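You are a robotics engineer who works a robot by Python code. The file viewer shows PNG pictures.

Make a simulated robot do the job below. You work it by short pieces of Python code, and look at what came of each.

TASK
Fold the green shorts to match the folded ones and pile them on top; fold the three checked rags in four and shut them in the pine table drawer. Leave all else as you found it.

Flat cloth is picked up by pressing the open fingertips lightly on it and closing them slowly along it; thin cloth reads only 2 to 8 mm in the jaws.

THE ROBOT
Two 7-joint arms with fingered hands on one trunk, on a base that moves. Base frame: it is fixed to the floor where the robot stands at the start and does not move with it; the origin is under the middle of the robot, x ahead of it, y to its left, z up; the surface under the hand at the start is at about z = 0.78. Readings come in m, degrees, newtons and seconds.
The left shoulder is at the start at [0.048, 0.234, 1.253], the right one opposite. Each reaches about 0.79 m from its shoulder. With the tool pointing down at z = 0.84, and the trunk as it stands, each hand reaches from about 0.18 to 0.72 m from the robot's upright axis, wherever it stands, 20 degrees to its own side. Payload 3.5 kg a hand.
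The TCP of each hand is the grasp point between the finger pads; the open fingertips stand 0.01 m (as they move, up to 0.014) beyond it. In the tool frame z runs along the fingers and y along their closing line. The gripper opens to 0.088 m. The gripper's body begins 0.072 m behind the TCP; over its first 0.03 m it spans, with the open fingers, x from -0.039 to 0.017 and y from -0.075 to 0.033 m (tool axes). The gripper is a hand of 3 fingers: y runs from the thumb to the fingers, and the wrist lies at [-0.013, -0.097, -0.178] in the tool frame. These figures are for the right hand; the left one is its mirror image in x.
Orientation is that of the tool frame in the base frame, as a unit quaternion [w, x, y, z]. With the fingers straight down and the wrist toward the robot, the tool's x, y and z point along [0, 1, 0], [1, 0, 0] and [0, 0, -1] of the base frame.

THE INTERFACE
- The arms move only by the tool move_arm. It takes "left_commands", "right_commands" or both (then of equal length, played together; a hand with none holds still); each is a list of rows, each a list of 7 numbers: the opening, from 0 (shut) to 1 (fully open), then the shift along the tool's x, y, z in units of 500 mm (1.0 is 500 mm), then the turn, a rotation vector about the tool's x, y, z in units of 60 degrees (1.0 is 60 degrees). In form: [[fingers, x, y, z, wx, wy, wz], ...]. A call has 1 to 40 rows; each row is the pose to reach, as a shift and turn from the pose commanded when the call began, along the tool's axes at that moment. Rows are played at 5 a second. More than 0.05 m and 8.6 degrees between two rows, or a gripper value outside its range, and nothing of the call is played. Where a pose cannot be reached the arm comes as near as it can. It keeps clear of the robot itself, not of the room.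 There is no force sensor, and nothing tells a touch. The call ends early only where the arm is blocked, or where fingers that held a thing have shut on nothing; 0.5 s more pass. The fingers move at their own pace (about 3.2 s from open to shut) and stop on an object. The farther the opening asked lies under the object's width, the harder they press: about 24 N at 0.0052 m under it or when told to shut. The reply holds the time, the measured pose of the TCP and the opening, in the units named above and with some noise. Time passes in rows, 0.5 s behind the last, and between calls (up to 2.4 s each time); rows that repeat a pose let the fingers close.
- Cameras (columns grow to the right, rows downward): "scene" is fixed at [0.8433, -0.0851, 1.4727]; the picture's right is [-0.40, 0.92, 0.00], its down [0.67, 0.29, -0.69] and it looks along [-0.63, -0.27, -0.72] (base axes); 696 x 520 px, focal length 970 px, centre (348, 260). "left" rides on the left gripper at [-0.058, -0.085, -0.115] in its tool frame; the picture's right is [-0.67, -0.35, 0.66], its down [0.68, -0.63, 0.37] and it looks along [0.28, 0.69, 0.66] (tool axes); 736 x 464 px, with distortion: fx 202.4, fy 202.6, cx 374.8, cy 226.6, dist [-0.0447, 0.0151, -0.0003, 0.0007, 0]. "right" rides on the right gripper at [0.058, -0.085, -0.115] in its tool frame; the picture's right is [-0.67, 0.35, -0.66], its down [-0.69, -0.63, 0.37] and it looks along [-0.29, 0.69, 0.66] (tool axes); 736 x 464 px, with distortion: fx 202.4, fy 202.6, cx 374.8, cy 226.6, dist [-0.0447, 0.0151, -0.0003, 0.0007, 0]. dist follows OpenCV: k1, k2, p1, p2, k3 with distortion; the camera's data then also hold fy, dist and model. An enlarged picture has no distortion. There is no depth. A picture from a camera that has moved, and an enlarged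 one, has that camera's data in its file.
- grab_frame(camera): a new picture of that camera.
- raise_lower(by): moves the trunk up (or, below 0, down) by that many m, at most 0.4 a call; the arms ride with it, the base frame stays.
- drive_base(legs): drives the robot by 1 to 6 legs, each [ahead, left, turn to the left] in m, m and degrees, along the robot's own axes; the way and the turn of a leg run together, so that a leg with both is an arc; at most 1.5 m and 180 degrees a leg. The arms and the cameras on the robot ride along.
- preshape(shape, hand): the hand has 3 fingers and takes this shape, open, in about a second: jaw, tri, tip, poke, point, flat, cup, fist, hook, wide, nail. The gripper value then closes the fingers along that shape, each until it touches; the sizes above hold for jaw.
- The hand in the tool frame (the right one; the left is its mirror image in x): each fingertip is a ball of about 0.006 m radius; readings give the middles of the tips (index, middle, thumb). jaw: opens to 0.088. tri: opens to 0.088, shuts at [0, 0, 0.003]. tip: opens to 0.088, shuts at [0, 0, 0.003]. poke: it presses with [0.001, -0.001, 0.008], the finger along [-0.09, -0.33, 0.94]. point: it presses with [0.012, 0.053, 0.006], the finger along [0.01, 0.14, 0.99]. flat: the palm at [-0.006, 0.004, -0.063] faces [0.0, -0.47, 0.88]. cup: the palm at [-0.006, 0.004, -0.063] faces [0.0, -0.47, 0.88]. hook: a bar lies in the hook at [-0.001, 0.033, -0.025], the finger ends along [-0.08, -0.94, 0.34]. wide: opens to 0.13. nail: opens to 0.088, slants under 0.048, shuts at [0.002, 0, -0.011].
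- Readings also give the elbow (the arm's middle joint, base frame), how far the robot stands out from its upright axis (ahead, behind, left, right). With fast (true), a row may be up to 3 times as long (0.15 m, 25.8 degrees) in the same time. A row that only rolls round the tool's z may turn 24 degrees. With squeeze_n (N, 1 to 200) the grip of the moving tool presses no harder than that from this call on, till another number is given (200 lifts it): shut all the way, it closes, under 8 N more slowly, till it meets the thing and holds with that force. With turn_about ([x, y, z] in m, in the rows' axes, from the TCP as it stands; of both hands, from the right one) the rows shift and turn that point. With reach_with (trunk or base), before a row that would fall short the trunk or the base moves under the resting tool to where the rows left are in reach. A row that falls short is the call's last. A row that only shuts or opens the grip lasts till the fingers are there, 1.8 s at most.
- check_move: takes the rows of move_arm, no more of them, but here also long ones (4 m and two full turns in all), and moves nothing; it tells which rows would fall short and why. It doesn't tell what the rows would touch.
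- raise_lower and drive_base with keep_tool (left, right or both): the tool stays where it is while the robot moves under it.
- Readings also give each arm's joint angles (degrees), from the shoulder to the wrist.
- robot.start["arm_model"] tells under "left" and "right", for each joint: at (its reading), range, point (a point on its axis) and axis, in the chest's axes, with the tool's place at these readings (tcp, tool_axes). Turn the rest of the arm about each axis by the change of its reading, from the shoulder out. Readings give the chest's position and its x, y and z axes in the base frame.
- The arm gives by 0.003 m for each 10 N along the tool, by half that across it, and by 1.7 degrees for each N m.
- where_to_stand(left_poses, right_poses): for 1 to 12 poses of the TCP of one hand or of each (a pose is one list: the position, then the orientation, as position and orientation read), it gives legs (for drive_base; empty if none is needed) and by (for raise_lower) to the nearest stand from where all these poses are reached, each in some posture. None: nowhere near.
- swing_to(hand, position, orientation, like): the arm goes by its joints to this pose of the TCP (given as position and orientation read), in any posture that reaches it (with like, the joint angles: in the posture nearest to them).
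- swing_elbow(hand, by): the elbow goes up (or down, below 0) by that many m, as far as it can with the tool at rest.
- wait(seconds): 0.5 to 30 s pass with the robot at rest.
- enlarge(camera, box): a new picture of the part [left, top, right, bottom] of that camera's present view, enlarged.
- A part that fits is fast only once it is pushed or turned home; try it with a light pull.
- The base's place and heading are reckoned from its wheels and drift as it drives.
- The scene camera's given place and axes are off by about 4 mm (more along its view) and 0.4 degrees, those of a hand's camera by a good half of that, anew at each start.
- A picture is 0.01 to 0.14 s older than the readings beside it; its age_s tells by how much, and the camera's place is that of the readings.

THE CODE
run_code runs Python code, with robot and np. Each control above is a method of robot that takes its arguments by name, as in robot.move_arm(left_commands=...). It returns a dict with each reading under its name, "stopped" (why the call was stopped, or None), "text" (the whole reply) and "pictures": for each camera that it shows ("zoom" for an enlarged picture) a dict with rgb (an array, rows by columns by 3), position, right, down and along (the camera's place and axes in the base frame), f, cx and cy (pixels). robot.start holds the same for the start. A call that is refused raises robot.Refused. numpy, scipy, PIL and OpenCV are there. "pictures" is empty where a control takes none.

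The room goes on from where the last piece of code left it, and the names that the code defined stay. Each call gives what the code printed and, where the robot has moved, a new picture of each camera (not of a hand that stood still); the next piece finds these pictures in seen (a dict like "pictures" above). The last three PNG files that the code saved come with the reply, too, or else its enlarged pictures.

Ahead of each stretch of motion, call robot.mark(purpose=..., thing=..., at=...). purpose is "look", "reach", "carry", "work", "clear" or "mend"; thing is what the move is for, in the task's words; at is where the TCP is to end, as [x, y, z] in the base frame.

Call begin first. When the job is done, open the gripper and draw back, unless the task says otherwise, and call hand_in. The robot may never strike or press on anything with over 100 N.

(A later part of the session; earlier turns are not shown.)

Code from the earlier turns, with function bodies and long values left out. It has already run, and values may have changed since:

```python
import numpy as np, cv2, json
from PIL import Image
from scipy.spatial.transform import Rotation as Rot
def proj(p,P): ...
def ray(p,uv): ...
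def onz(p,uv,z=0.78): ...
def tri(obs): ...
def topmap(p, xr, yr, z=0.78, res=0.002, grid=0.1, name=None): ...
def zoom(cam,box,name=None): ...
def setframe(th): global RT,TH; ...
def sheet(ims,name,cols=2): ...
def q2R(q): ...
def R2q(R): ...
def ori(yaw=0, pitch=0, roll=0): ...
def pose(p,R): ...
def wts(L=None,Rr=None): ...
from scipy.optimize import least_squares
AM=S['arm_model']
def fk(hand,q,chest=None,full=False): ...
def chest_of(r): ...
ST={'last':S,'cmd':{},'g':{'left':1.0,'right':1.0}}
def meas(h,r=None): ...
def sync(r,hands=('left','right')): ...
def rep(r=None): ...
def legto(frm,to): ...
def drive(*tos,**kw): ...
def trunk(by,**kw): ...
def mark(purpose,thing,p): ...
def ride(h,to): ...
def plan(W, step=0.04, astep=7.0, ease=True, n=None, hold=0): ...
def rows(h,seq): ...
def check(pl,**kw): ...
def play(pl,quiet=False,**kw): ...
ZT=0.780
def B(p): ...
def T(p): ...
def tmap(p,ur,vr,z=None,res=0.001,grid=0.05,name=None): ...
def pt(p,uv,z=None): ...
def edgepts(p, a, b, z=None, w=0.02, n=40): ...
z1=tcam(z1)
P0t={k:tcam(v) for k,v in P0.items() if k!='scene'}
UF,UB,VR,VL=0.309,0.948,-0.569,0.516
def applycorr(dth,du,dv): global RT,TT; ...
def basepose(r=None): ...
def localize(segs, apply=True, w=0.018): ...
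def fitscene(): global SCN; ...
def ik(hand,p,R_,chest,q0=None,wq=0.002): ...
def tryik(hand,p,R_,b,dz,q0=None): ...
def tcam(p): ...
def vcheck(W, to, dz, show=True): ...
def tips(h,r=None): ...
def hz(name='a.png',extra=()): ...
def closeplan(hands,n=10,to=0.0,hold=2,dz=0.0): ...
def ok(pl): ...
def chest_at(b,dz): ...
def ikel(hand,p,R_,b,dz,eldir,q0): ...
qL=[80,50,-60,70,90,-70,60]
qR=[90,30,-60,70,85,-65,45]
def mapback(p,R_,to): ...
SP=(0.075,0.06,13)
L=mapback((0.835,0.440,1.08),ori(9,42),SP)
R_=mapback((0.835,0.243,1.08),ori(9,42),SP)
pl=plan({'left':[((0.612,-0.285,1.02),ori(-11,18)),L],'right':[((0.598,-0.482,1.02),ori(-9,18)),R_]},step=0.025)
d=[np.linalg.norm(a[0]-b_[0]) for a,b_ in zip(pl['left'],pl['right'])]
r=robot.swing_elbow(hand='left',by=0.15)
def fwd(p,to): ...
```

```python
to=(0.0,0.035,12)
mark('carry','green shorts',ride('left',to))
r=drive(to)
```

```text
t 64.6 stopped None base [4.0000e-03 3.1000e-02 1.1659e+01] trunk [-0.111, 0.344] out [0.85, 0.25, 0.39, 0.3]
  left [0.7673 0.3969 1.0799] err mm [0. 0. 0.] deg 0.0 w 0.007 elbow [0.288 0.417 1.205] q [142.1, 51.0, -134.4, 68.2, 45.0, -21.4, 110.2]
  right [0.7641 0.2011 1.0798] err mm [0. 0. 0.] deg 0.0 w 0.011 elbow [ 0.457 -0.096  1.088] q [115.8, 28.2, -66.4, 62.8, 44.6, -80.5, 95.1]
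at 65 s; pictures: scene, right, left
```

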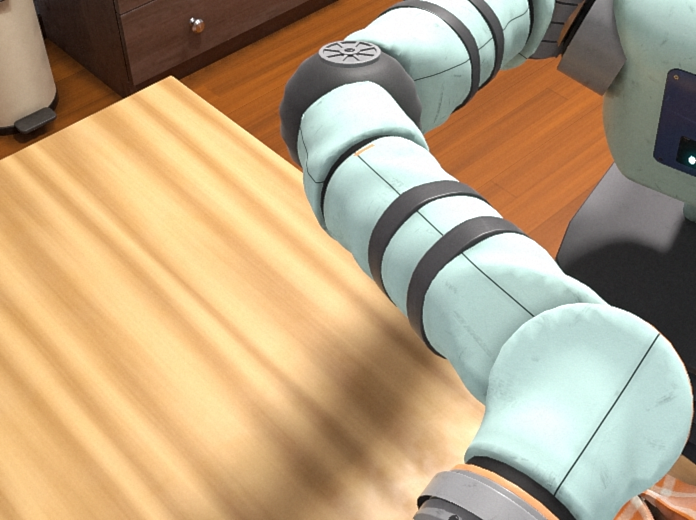

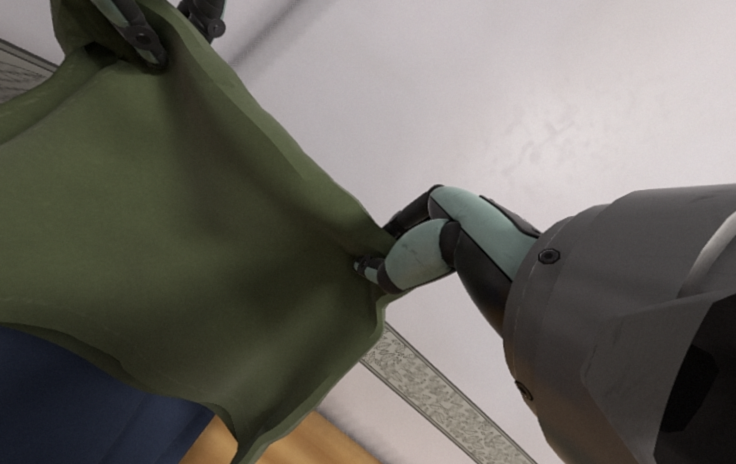

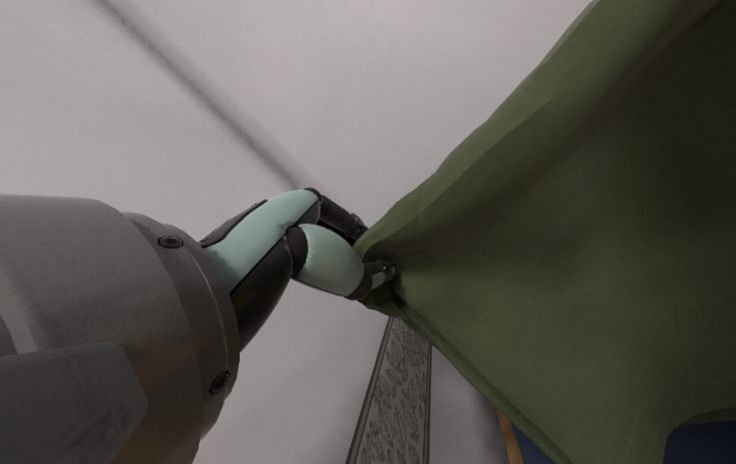

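```python
PILE=np.array([[0.933,0.49,0.802],[0.933,0.30,0.802],[0.87,0.29,0.8],[0.866,0.203,0.8],[0.853,0.184,0.796],[0.67,0.205,0.798],[0.668,0.49,0.8],[0.933,0.49,0.802]])
TAB=np.array([[UF,VR,ZT],[UF,VL,ZT],[UB,VL,ZT],[UB,VR,ZT],[UF,VR,ZT]])
def overlay(p,polys,name=None):
    q=tcam(p); im=np.ascontiguousarray(q['rgb']).copy()
    for P,col in polys:
        P=np.array(P,float)
        for a,b in zip(P,P[1:]):
            uv=proj(q,a+(b-a)*np.linspace(0,1,60)[:,None])
            for s0,s1 in zip(uv[::2],uv[1::2]):
                if np.all(np.isfinite([s0,s1])) and np.abs([s0,s1]).max()<3000: cv2.line(im,tuple(np.round(s0).astype(int)),tuple(np.round(s1).astype(int)),col,1)
    if name: Image.fromarray(im).save(name)
    return im
PL=[(PILE,(255,255,0)),(TAB,(255,0,0)),([[0.95,0.531,0.78],[0.95,0.531,1.5]],(0,255,255))]
sheet([overlay(P0t['left'],PL),overlay(z1,PL),overlay(seen['left'],PL),overlay(seen['right'],PL)],'a.png')
print(pt(seen['left'],[(512,420),(522,462)],0.80),pt(seen['left'],[(497,410),(508,462)],0.78))
print(pt(z1,[(188,172),(195,428),(300,395),(500,308)],0.80))
print(pt(seen['right'],[(216,416),(180,462)],0.80),pt(seen['right'],[(318,413),(378,462)],0.78))
```

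```text
[[0.83586006 0.47564025 0.8       ]
 [0.79839928 0.47924492 0.8       ]] [[0.86493791 0.50359182 0.78      ]
 [0.81064596 0.50697495 0.78      ]]
[[0.93431478 0.49176902 0.8       ]
 [0.67478874 0.48892049 0.8       ]
 [0.66490354 0.38569496 0.8       ]
 [0.66578689 0.22952439 0.8       ]]
[[0.84332471 0.17357854 0.8       ]
 [0.80067658 0.17804545 0.8       ]] [[ 0.94731323  0.01034972  0.78      ]
 [ 0.94148336 -0.1525721   0.78      ]]
at 65 s; pictures: a.png
```

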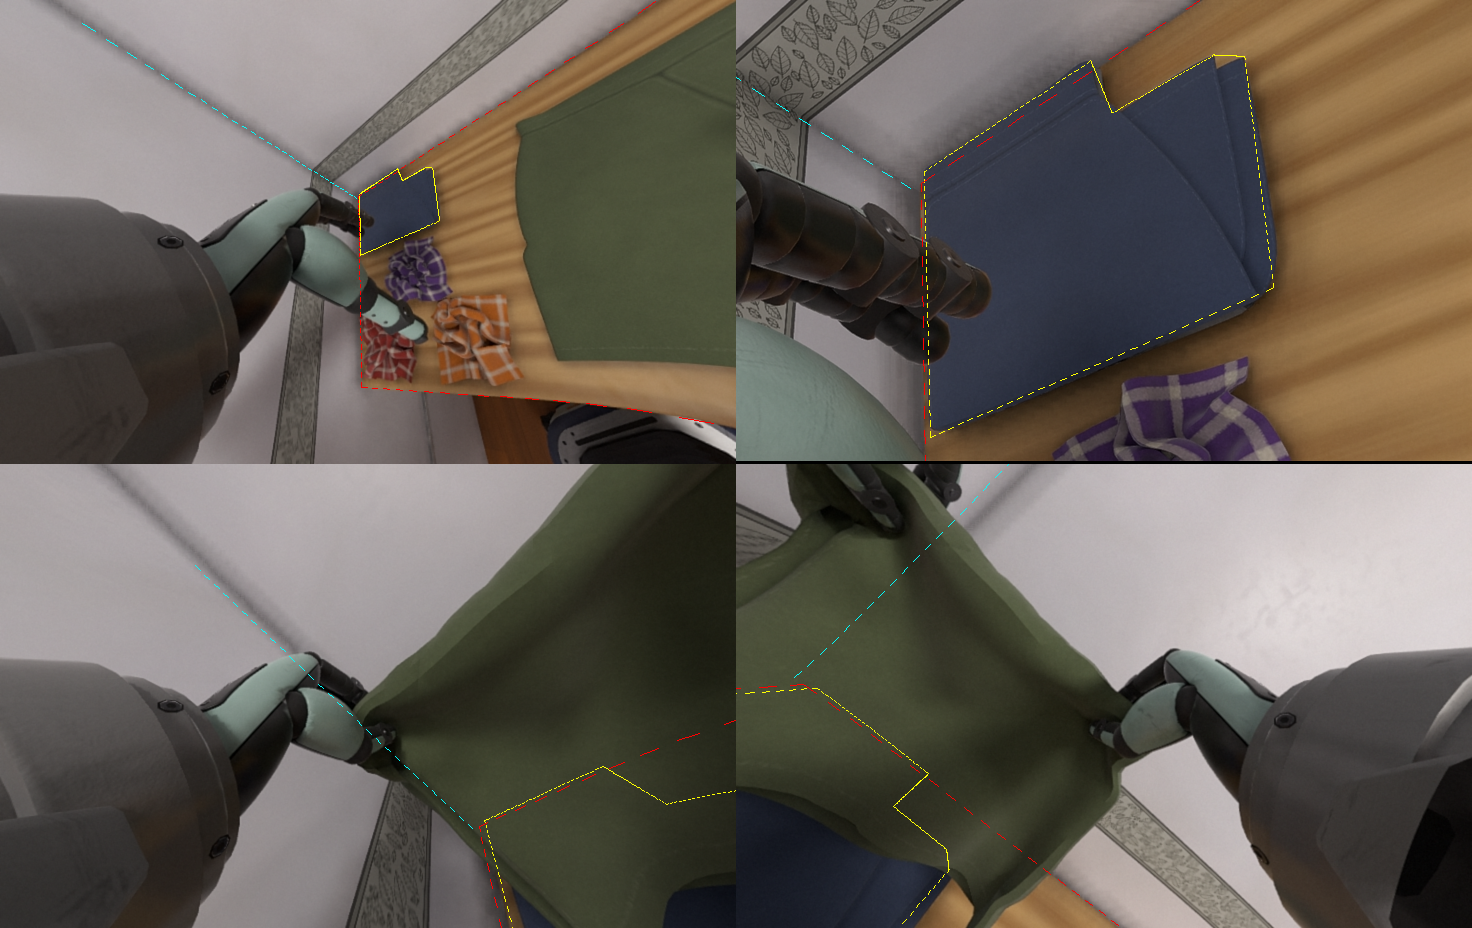

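```python
def rotabout(deg,du=0,dv=0):
    b=basepose(); th=np.radians(deg); c,s=np.cos(th),np.sin(th); t=b[:2]-np.array([[c,-s],[s,c]])@b[:2]+[du,dv]; applycorr(th,*t)
rotabout(0.85,0.002,0); print(basepose())
def raysph(p,uv,c,rad):
    q=tcam(p); d=ray(q,np.array(uv,float)); o=q['position']-c; bb=o@d; t=-bb+np.sqrt(max(bb*bb-(o@o-rad*rad),0)); return q['position']+t*d
print(meas('right')[0],raysph(seen['right'],(240,462),meas('right')[0],0.21),raysph(seen['right'],(110,375),meas('right')[0],0.195))
print(meas('left')[0],raysph(seen['left'],(670,432),meas('left')[0],0.19),raysph(seen['left'],(735,415),meas('left')[0],0.19))
to=(0.072,0.055,13)
mark('carry','green shorts',ride('left',to))
r=drive(to)
Image.fromarray(np.hstack([overlay(robot.grab_frame(camera='left')['pictures']['left'],PL),overlay(robot.grab_frame(camera='right')['pictures']['right'],PL)])).save('a.png')
```

```text
[6.11164719e-03 3.12931549e-02 1.25094156e+01]
[0.76349819 0.21234673 1.0798    ] [0.77159926 0.16129482 0.87626112] [0.75602576 0.28472538 0.89888429]
[0.76379011 0.40813785 1.0799    ] [0.74874498 0.34929031 0.89987053] [0.74752681 0.32227605 0.91118943]
t 66.5 stopped None base [ 0.068  0.059 12.809] trunk [-0.111, 0.344] out [0.84, 0.26, 0.39, 0.3]
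  left [0.824  0.4397 1.0814] err mm [0. 0. 0.] deg 0.0 w 0.007 elbow [0.346 0.449 1.206] q [142.3, 51.2, -134.3, 68.6, 45.0, -21.8, 110.3]
  right [0.8259 0.2447 1.0812] err mm [0. 0. 0.] deg 0.0 w 0.0108 elbow [ 0.528 -0.061  1.089] q [115.9, 28.3, -66.3, 63.0, 44.7, -80.8, 95.2]
at 67 s; pictures: scene, right, left, a.png
```

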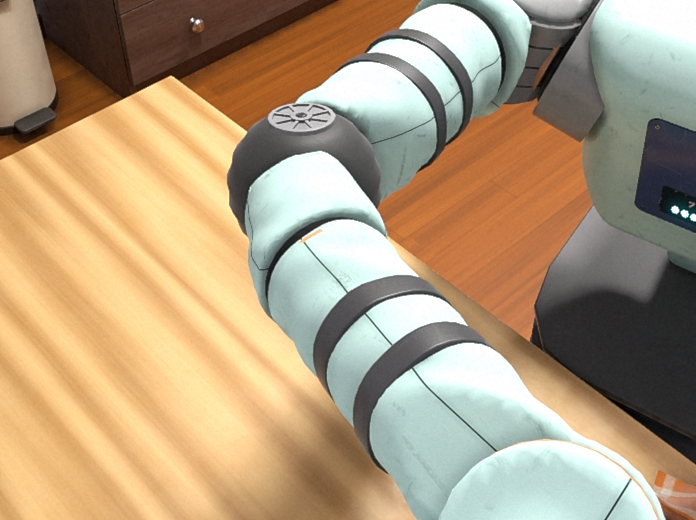

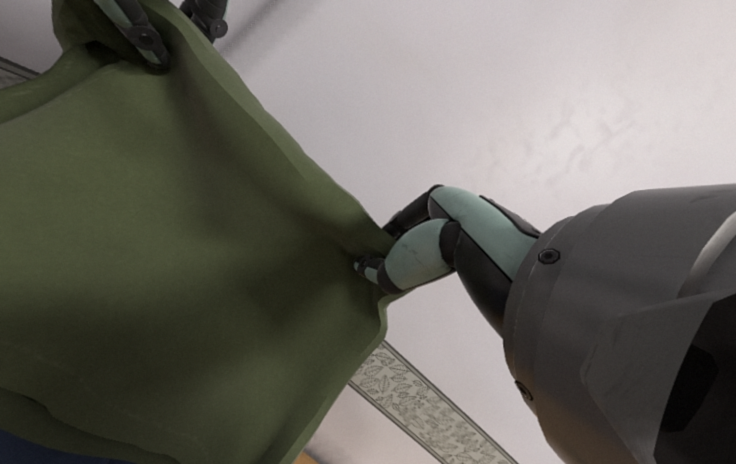

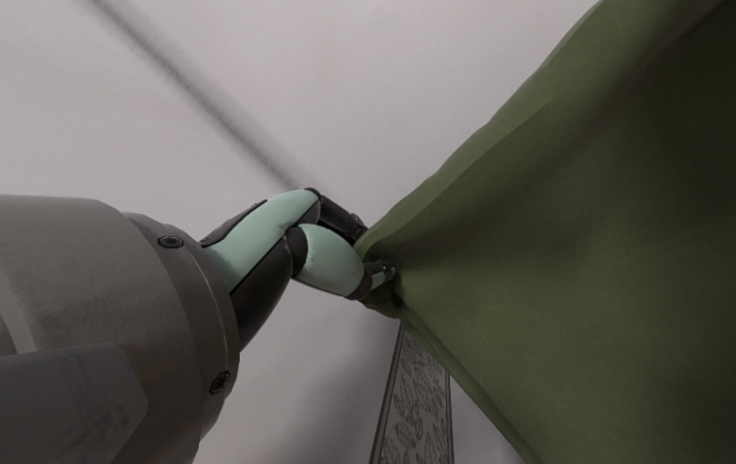

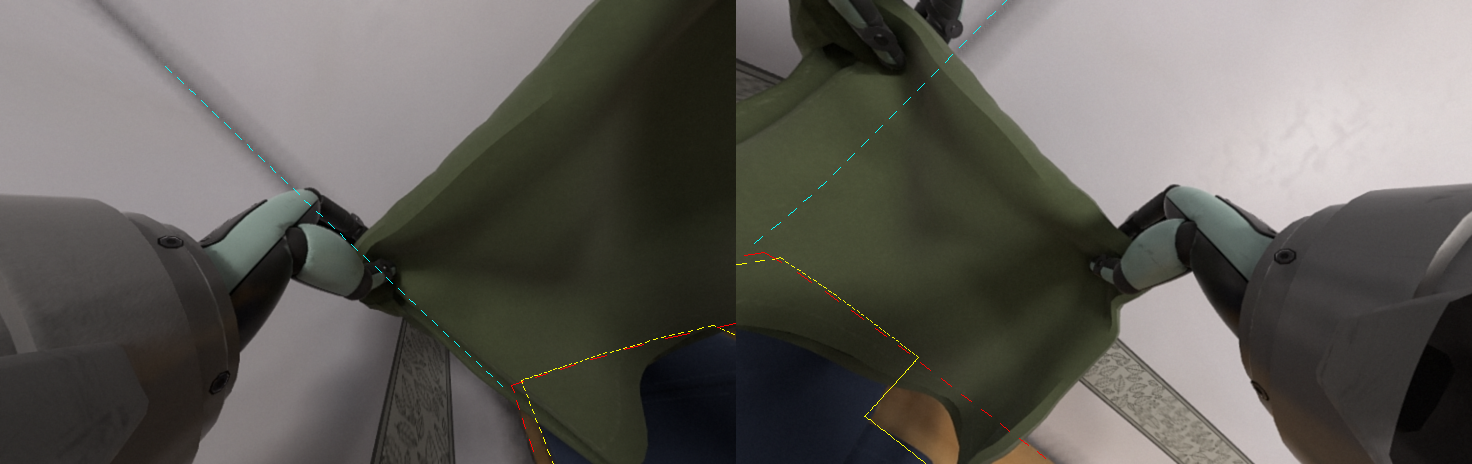

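```python
pl=plan({'left':[((0.888,0.450,1.06),ori(9,45)),((0.886,0.450,1.02),ori(9,45)),((0.836,0.450,0.978),ori(9,43))],
         'right':[((0.888,0.253,1.06),ori(9,45)),((0.886,0.253,1.02),ori(9,45)),((0.836,0.253,0.978),ori(9,43))]},step=0.014)
if check(pl):
    mark('carry','green shorts',(0.836,0.45,0.978)); r=play(pl)
    Image.fromarray(np.hstack([overlay(robot.grab_frame(camera='left')['pictures']['left'],PL),overlay(robot.grab_frame(camera='right')['pictures']['right'],PL)])).save('a.png')
```

```text
14 rows: every row is in reach
!! time_s: 72.3
left_position: [0.9728, 0.0684, 0.9957]
left_orientation: [0.293, 0.731, 0.57, 0.234]
left_gripper_width: 0.007
left_shape: jaw
left_fingertips: [[-0.0033, 0.009, 0.0026], [0.0078, 0.0075, 0.0023], [-0.0021, -0.0047, 0.0005]]
left_joint angles: [117.5, 48.9, -106.0, 56.2, 30.3, -25.6, 103.9]
left_elbow: [0.538, 0.274, 1.103]
right_position: [0.8968, -0.1112, 0.9936]
right_orientation: [0.295, 0.731, 0.57, 0.231]
right_gripper_width: 0.0108
right_shape: jaw
right_fingertips: [[0.001, 0.0103, 0.0021], [-0.0087, 0.0088, 0.0024], [0.0013, -0.0048, 0.0]]
right_joint angles: [109.3, 21.9, -70.9, 50.9, 30.8, -67.1, 98.5]
right_elbow: [0.469, -0.246, 1.042]
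left joints allow a turn about the tool's z of: [40.0, -60.0]
right joints allow a turn about the tool's z of: [30.0, -40.0]
trunk travel left (down, up): [-0.111, 0.344]
robot x, y, heading: [0.0852, 0.0231, -10.2]
stands out: [0.89, 0.26, 0.4, 0.3]
chest position: [0.1507, 0.0114, 1.0216]
chest axes: [[0.9362, -0.1646, -0.3106], [0.1732, 0.9849, 0.0002], [0.3059, -0.054, 0.9505]]
stopped in row 13 (left hand): the arm was blocked; the commanded pose is now the measured one
t 72.3 stopped stopped in row 13 (left hand): the arm was blocked; the commanded pose is now the measured one base [ 0.068  0.059 12.809] trunk [-0.111, 0.344] out [0.89, 0.26, 0.4, 0.3]
  left [0.8673 0.4479 0.9957] err mm [31.3 -2.1 17.7] deg 1.1 w 0.007 elbow [0.387 0.467 1.103] q [117.5, 48.9, -106.0, 56.2, 30.3, -25.6, 103.9]
  right [0.8675 0.2528 0.9936] err mm [31.5 -0.2 15.6] deg 1.0 w 0.0108 elbow [ 0.526 -0.038  1.042] q [109.3, 21.9, -70.9, 50.9, 30.8, -67.1, 98.5]
   ["left joints allow a turn about the tool's z of: [40.0, -60.0]", "right joints allow a turn about the tool's z of: [30.0, -40.0]", 'stopped in row 13 (left hand): the arm was blocked; the commanded pose is now the measured one']
at 73 s; pictures: scene, right, left, a.png
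```

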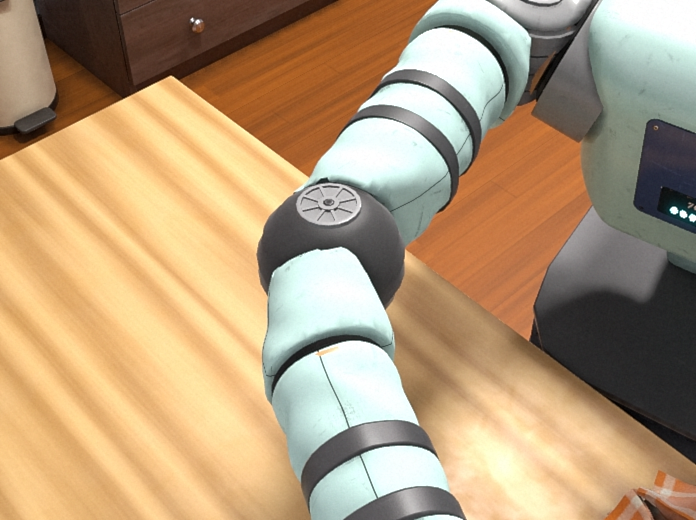

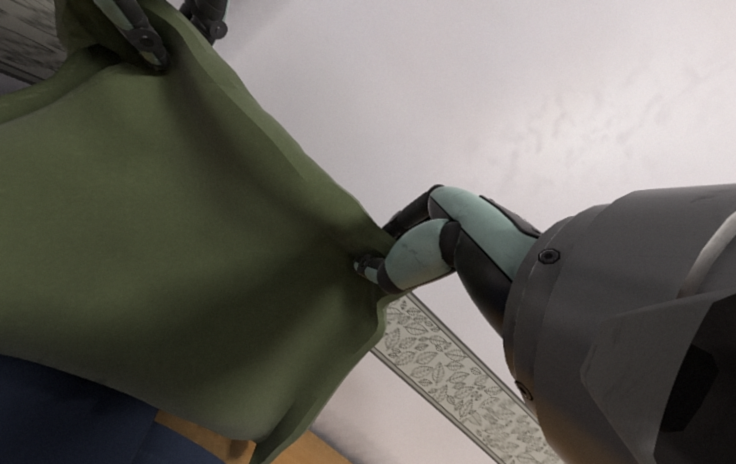

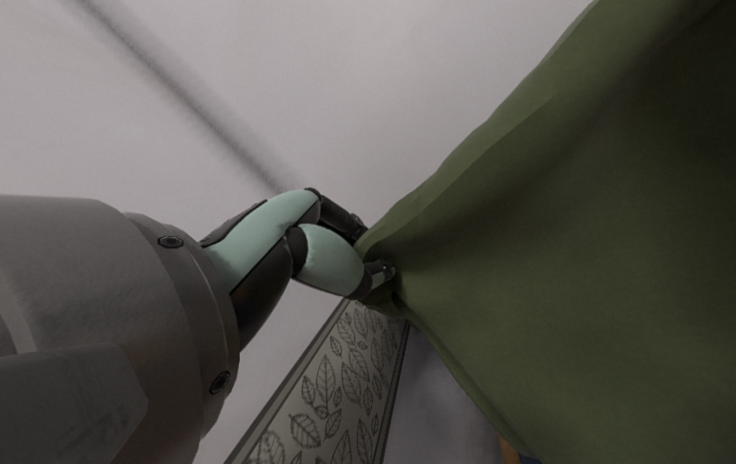

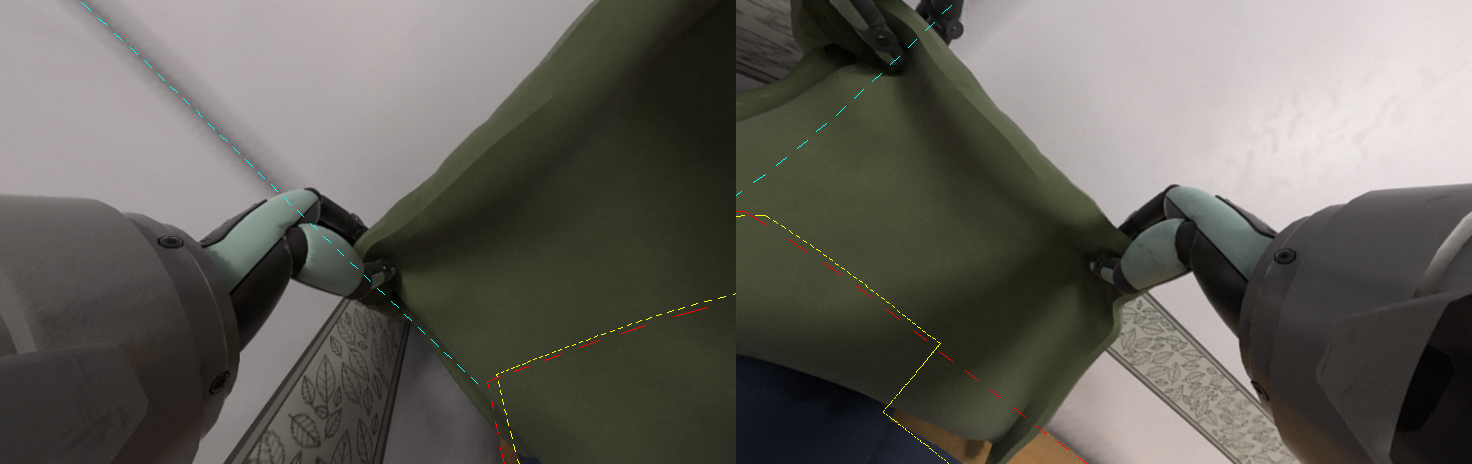

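```python
b=basepose(); mid=(ST['cmd']['left'][0]+ST['cmd']['right'][0])/2
Rz=Rot.from_euler('z',6,degrees=True).as_matrix(); ax=mid+Rz@(np.array([b[0],b[1],mid[2]])-mid)+[-0.065,0,0]
to=(ax[0],ax[1],b[2]+6); print(to, 'elbow there',fwd(T(ST['last']['left_elbow']),to))
mark('carry','green shorts',ride('left',to))
r=drive(to)
Image.fromarray(np.hstack([overlay(robot.grab_frame(camera='left')['pictures']['left'],PL),overlay(robot.grab_frame(camera='right')['pictures']['right'],PL)])).save('a.png')
```

```text
(np.float64(0.037834239950823856), np.float64(-0.02275052576635772), np.float64(18.809415603383087)) elbow there [0.31215117 0.41625844 1.103     ]
t 74.4 stopped None base [ 0.035 -0.021 19.009] trunk [-0.111, 0.344] out [0.89, 0.25, 0.4, 0.3]
  left [0.7924 0.4487 0.9946] err mm [0. 0. 0.] deg 0.0 w 0.007 elbow [0.313 0.415 1.103] q [117.5, 48.7, -106.1, 55.8, 30.5, -25.3, 103.8]
  right [0.8129 0.2549 0.9933] err mm [0. 0. 0.] deg 0.0 w 0.0108 elbow [ 0.503 -0.071  1.042] q [109.3, 21.9, -71.0, 50.8, 30.7, -67.0, 98.6]
at 75 s; pictures: scene, right, left, a.png
```

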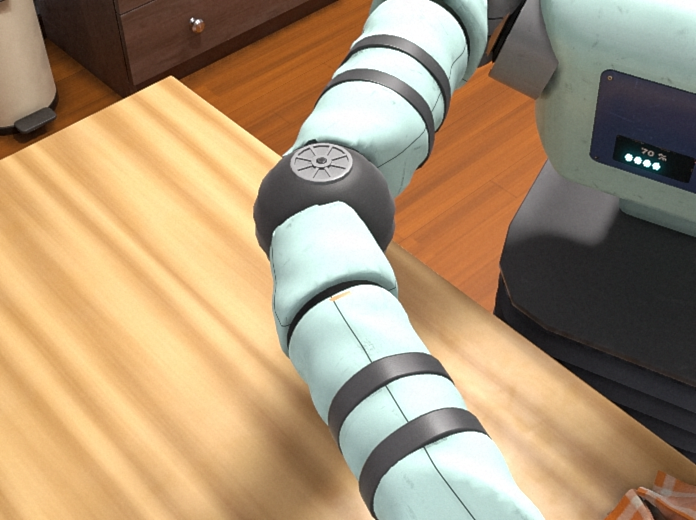

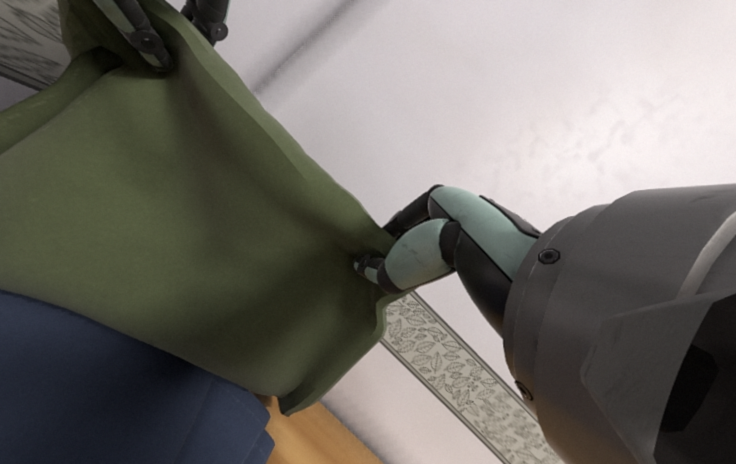

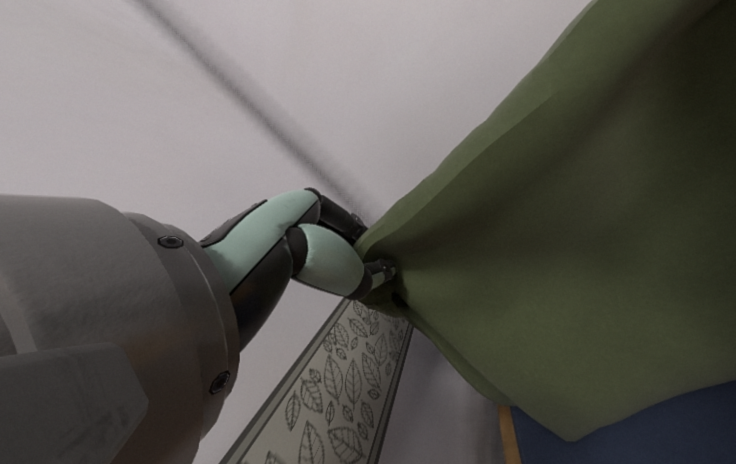

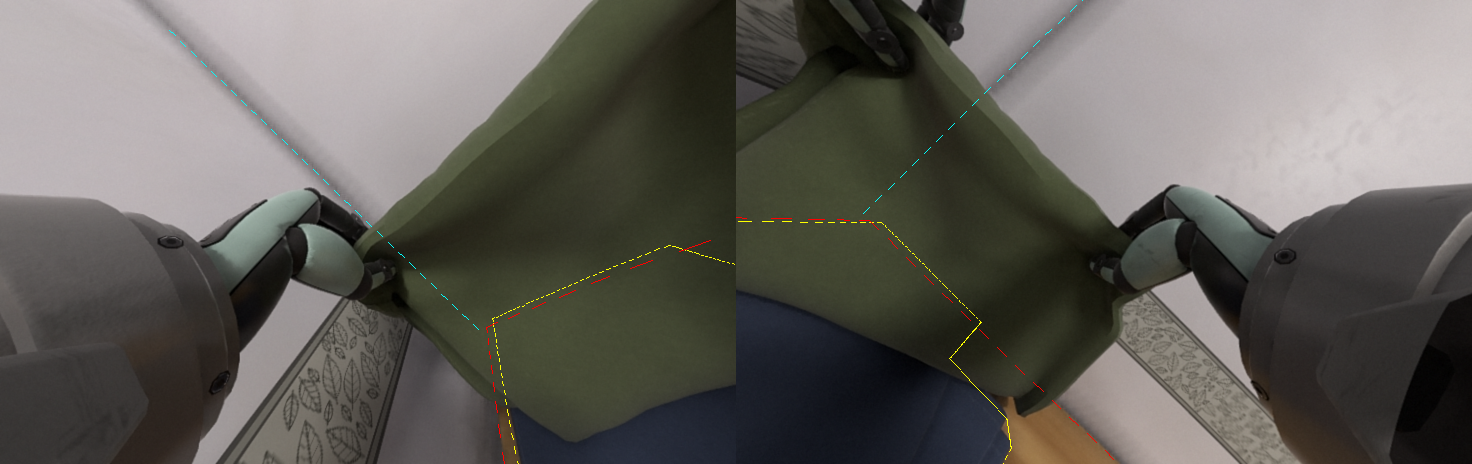

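```python
c1=tcam(zoom('left',[470,330,736,464])); c2=tcam(zoom('right',[0,270,360,464]))
sheet([c1['rgb'],c2['rgb']],'a.png')
print(pt(seen['left'],[(572,441),(512,405),(735,381)],0.803).round(3)); print(pt(seen['right'],[(0,292),(150,340),(270,396),(285,414)],0.803).round(3))
```

```text
[[0.791 0.444 0.803]
 [0.818 0.484 0.803]
 [0.821 0.351 0.803]]
[[0.809 0.42  0.803]
 [0.841 0.339 0.803]
 [0.881 0.216 0.803]
 [0.878 0.191 0.803]]
at 75 s; pictures: a.png
```

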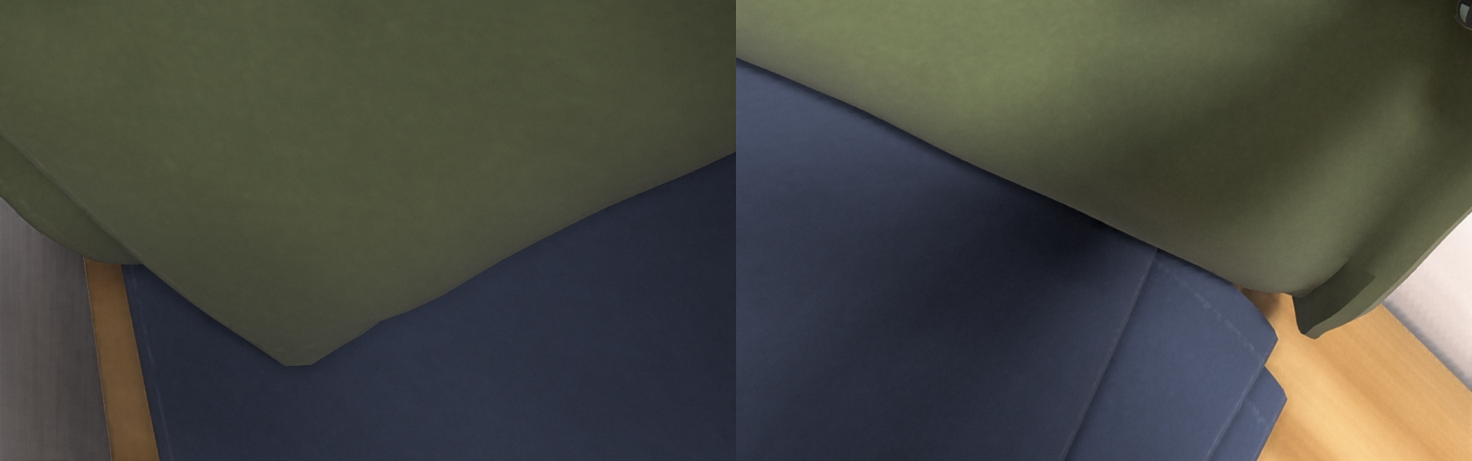

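```python
SP=(0.074,0.04,15)
for u,z,pi in ((0.897,1.04,55),(0.897,1.01,55),(0.86,0.95,36),(0.812,0.88,14)):
    ikel('left',np.array([u,0.448,z]),ori(12,pi),SP,-0.2,(0,1,0),qL); ikel('right',np.array([u,0.252,z]),ori(12,pi),SP,-0.2,(0,-0.9,-0.3),qR)
L=mapback((0.893,0.446,1.04),ori(12,55),SP); R_=mapback((0.893,0.250,1.04),ori(12,55),SP); print(L[0],R_[0])
pl=plan({'left':[L],'right':[R_]},step=0.015)
check(pl)
```

```text
left err 0.000 q [106.  38. -72.  36.  10. -21.  91.] sh [0.14 0.3  1.03] elbow [0.411 0.422 1.045] wrist [0.7  0.42 1.06] ext 0.576
right err 0.000 q [104.  17. -53.  42.   4. -55.  92.] sh [ 0.26 -0.15  1.03] elbow [ 0.533 -0.03   1.019] wrist [0.7  0.2  1.06] ext 0.568
left err 0.000 q [103.  37. -73.  37.   1. -22. 100.] sh [0.14 0.3  1.03] elbow [0.41  0.424 1.03 ] wrist [0.7  0.42 1.03] ext 0.575
right err 0.000 q [101.  17. -52.  43.  -1. -55.  94.] sh [ 0.26 -0.15  1.03] elbow [ 0.532 -0.031  1.   ] wrist [0.7  0.2  1.03] ext 0.568
left err 0.000 q [101.  44. -72.  50.  47. -35.  65.] sh [0.14 0.3  1.03] elbow [0.393 0.456 1.032] wrist [0.68 0.42 1.04] ext 0.557
right err 0.000 q [100.  18. -52.  51.  26. -69.  84.] sh [ 0.26 -0.15  1.03] elbow [ 0.535 -0.041  0.994] wrist [0.68 0.2  1.04] ext 0.555
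left err 0.000 q [100.  45. -72.  50.  78. -52.  49.] sh [0.14 0.3  1.03] elbow [0.39  0.462 1.028] wrist [0.68 0.43 1.03] ext 0.556
right err 0.000 q [ 99.  16. -52.  48.  51. -81.  79.] sh [ 0.26 -0.15  1.03] elbow [ 0.531 -0.031  0.991] wrist [0.68 0.21 1.03] ext 0.559
[0.82327649 0.44115726 1.04      ] [0.83698089 0.24563695 1.04      ]
6 rows: every row is in reach
at 75 s; pictures: scene
```

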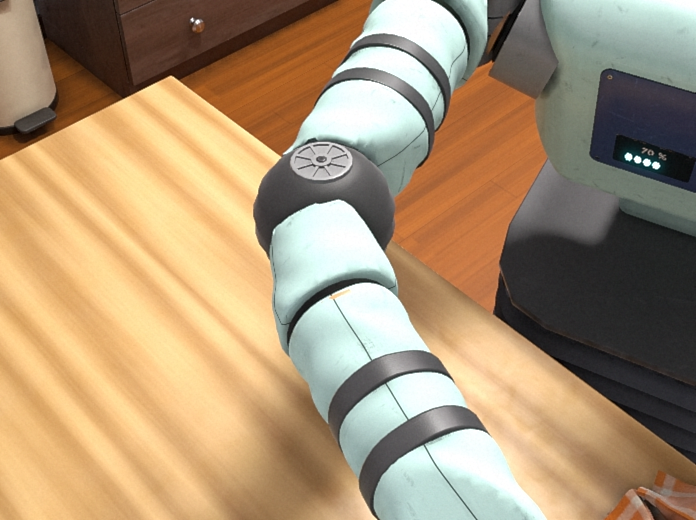

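```python
mark('mend','green shorts',L[0]); r=play(pl)
if not r['stopped']:
    mark('mend','green shorts',ride('left',SP)); r=drive(SP)
    Image.fromarray(np.hstack([overlay(robot.grab_frame(camera='left')['pictures']['left'],PL),overlay(robot.grab_frame(camera='right')['pictures']['right'],PL)])).save('a.png')
```

```text
t 77.2 stopped None base [ 0.035 -0.021 19.009] trunk [-0.111, 0.344] out [0.91, 0.25, 0.37, 0.3]
  left [0.8235 0.4404 1.0405] err mm [ 0.3 -0.8  0.5] deg 0.5 w 0.007 elbow [0.333 0.393 1.079] q [113.0, 42.4, -93.4, 44.7, 11.6, -25.9, 111.0]
  right [0.8353 0.2444 1.0409] err mm [-1.7 -1.3  0.9] deg 0.3 w 0.0108 elbow [ 0.508 -0.081  1.05 ] q [110.3, 24.2, -72.1, 50.2, 18.3, -61.4, 103.7]
   ["left joints allow a turn about the tool's z of: [30.0, -50.0]", "right joints allow a turn about the tool's z of: [30.0, -50.0]"]
t 78.9 stopped None base [ 0.079  0.039 15.209] trunk [-0.111, 0.344] out [0.91, 0.25, 0.37, 0.3]
  left [0.8911 0.4504 1.0412] err mm [0. 0. 0.] deg 0.0 w 0.007 elbow [0.399 0.436 1.079] q [112.9, 42.6, -93.1, 45.0, 10.8, -26.0, 111.2]
  right [0.8903 0.254  1.0414] err mm [0. 0. 0.] deg 0.0 w 0.0108 elbow [ 0.543 -0.05   1.05 ] q [110.3, 24.3, -72.1, 50.4, 18.3, -61.6, 103.7]
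at 79 s; pictures: scene, right, left, a.png
```

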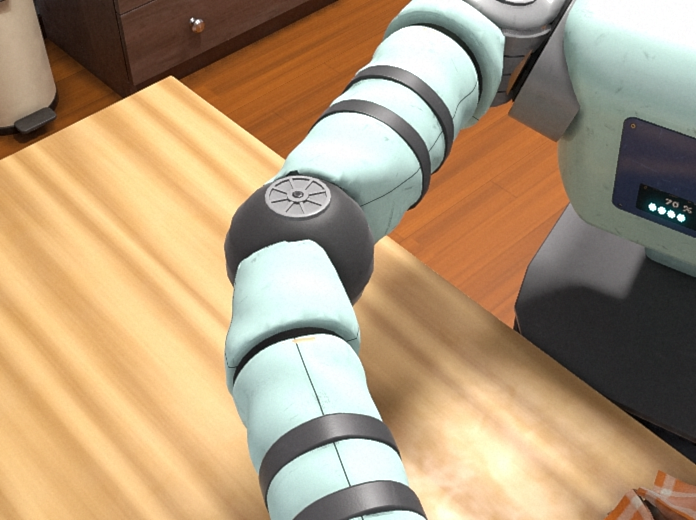

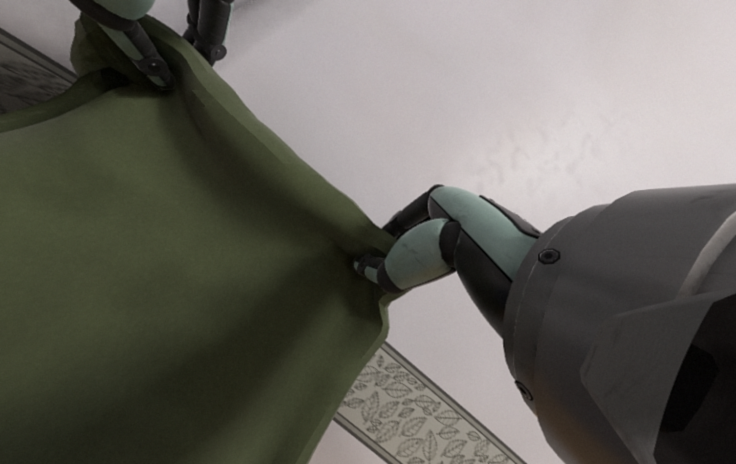

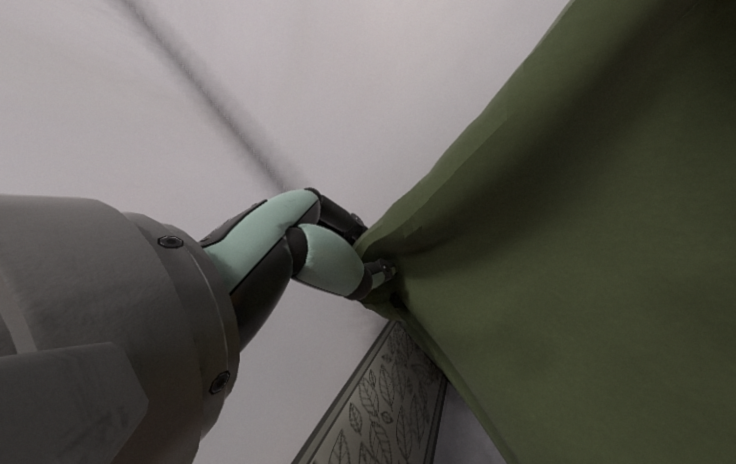

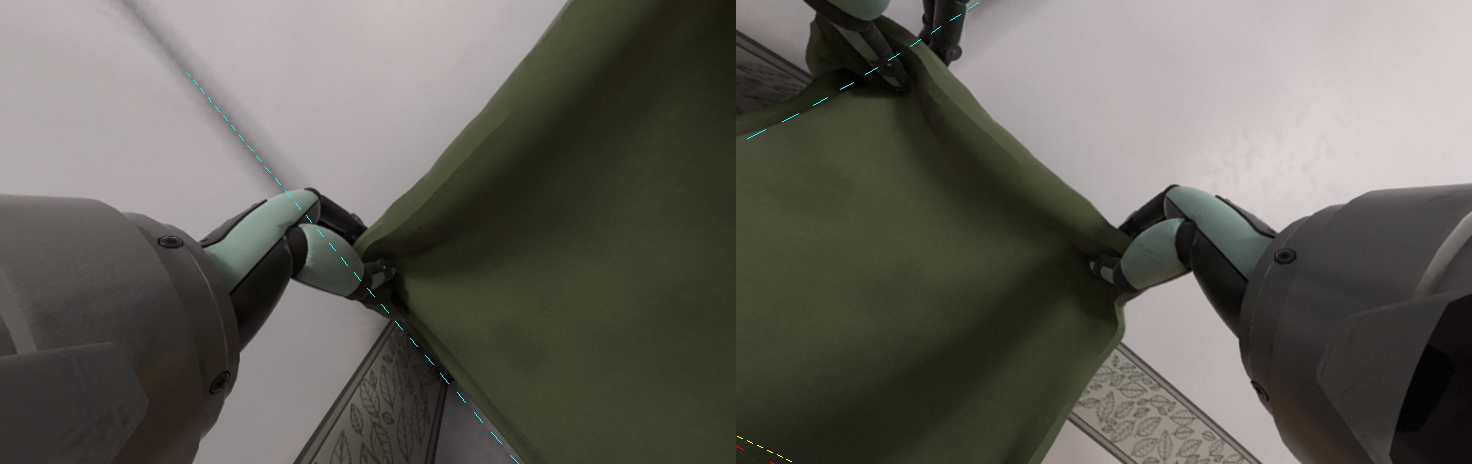

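```python
wp=[(0.897,1.012,52),(0.877,0.98,35),(0.847,0.94,18),(0.816,0.885,7)]
pl=plan({'left':[((u,0.446,z),ori(12,pi)) for u,z,pi in wp],'right':[((u,0.250,z),ori(12,pi)) for u,z,pi in wp]},step=0.016,astep=5)
for u,z,pi in wp: ikel('left',np.array([u,0.446,z]),ori(12,pi),basepose(),-0.2,(0,1,0),qL)
if check(pl):
    mark('carry','green shorts',(0.816,0.446,0.885)); r=play(pl)
    Image.fromarray(np.hstack([overlay(robot.grab_frame(camera='left')['pictures']['left'],PL),overlay(robot.grab_frame(camera='right')['pictures']['right'],PL)])).save('a.png')
```

```text
left err 0.000 q [104.  38. -72.  40.  14. -23.  88.] sh [0.14 0.3  1.03] elbow [0.412 0.429 1.037] wrist [0.7  0.42 1.05] ext 0.572
left err 0.000 q [106.  39. -72.  39.  59. -34.  52.] sh [0.14 0.3  1.03] elbow [0.411 0.43  1.049] wrist [0.7  0.42 1.07] ext 0.572
left err 0.000 q [107.  38. -72.  34.  84. -50.  38.] sh [0.14 0.3  1.03] elbow [0.414 0.422 1.054] wrist [0.7  0.43 1.08] ext 0.578
left err 0.000 q [104.  39. -72.  37.  91. -59.  38.] sh [0.14 0.3  1.03] elbow [0.411 0.43  1.039] wrist [0.7  0.43 1.05] ext 0.575
15 rows: every row is in reach
t 85.2 stopped None base [ 0.079  0.039 15.209] trunk [-0.111, 0.344] out [0.86, 0.25, 0.36, 0.3]
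  left [0.8163 0.4465 0.8857] err mm [0.3 0.5 0.7] deg 0.2 w 0.006 elbow [0.405 0.423 1.075] q [113.8, 39.6, -102.7, 37.9, 113.7, -47.9, 35.9]
  right [0.8162 0.2504 0.8853] err mm [0.2 0.4 0.3] deg 0.3 w 0.0103 elbow [ 0.532 -0.022  1.024] q [106.5, 17.0, -60.0, 40.8, 67.0, -80.5, 75.7]
   ["left joints allow a turn about the tool's z of: [20.0, -30.0]", "right joints allow a turn about the tool's z of: [20.0, -50.0]"]
at 86 s; pictures: scene, right, left, a.png
```

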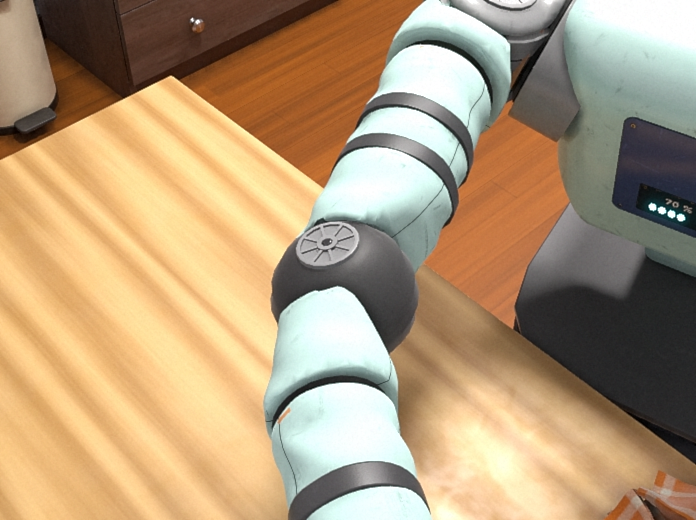

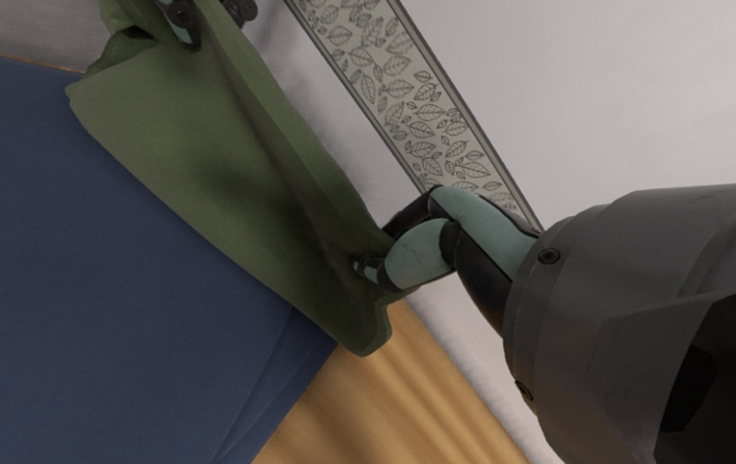

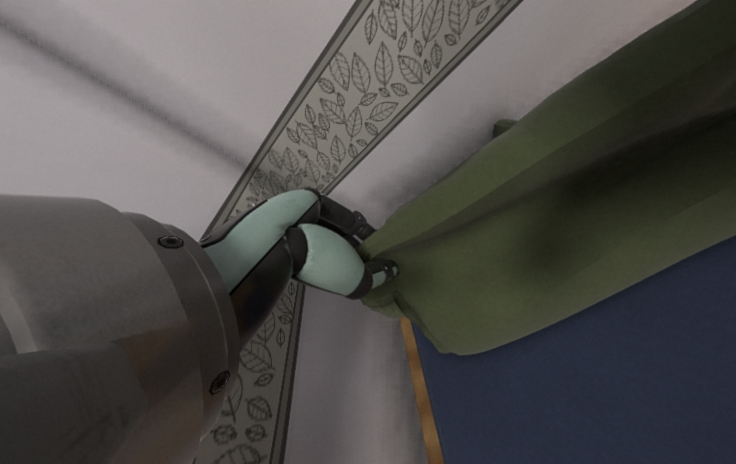

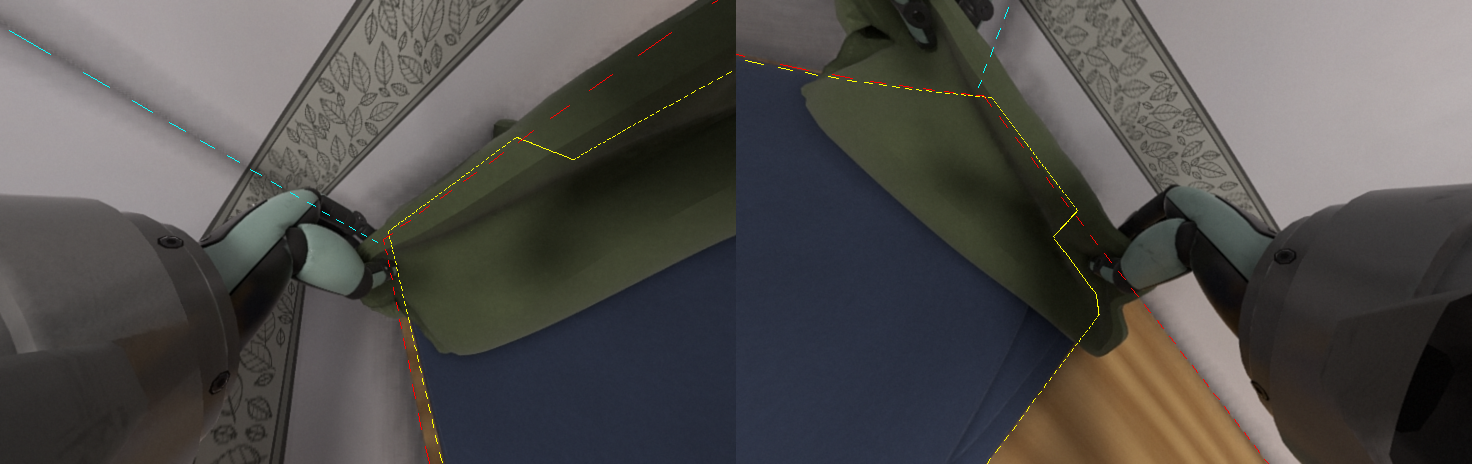

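```python
b=basepose(); to=(b[0]-0.078,b[1]-0.03,b[2]+2.2); print('hands there',ride('left',to),ride('right',to),'elbow',fwd(T(ST['last']['left_elbow']),to))
mark('carry','green shorts',ride('left',to)); r=drive(to)
wp=[(0.718,0.858,17),(0.704,0.830,26)]
for u,z,pi in wp: ikel('left',np.array([u,0.446,z]),ori(10,pi),basepose(),-0.2,(0,1,0),qL)
Image.fromarray(np.hstack([overlay(robot.grab_frame(camera='left')['pictures']['left'],PL),overlay(robot.grab_frame(camera='right')['pictures']['right'],PL)])).save('a.png')
```

```text
hands there [0.72183787 0.44398991 0.885     ] [0.72936188 0.24813437 0.885     ] elbow [0.31251349 0.40521194 1.075     ]
t 87.3 stopped None base [-1.0000e-03  7.0000e-03  1.7509e+01] trunk [-0.111, 0.344] out [0.86, 0.26, 0.36, 0.3]
  left [0.7213 0.4453 0.8845] err mm [0. 0. 0.] deg 0.0 w 0.0058 elbow [0.312 0.404 1.074] q [113.7, 39.2, -102.5, 37.2, 113.8, -48.3, 35.7]
  right [0.7292 0.2496 0.8845] err mm [0. 0. 0.] deg 0.0 w 0.0103 elbow [ 0.454 -0.032  1.025] q [106.7, 16.6, -59.8, 39.8, 67.3, -80.5, 75.0]
left err 0.000 q [ 97.  46. -72.  53.  75. -44.  45.] sh [0.05 0.27 1.03] elbow [0.287 0.453 1.014] wrist [0.57 0.43 1.  ] ext 0.551
left err 0.000 q [ 90.  52. -73.  66.  47. -36.  67.] sh [0.05 0.27 1.02] elbow [0.26  0.481 0.991] wrist [0.54 0.43 0.95] ext 0.523
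at 88 s; pictures: scene, right, left, a.png
```

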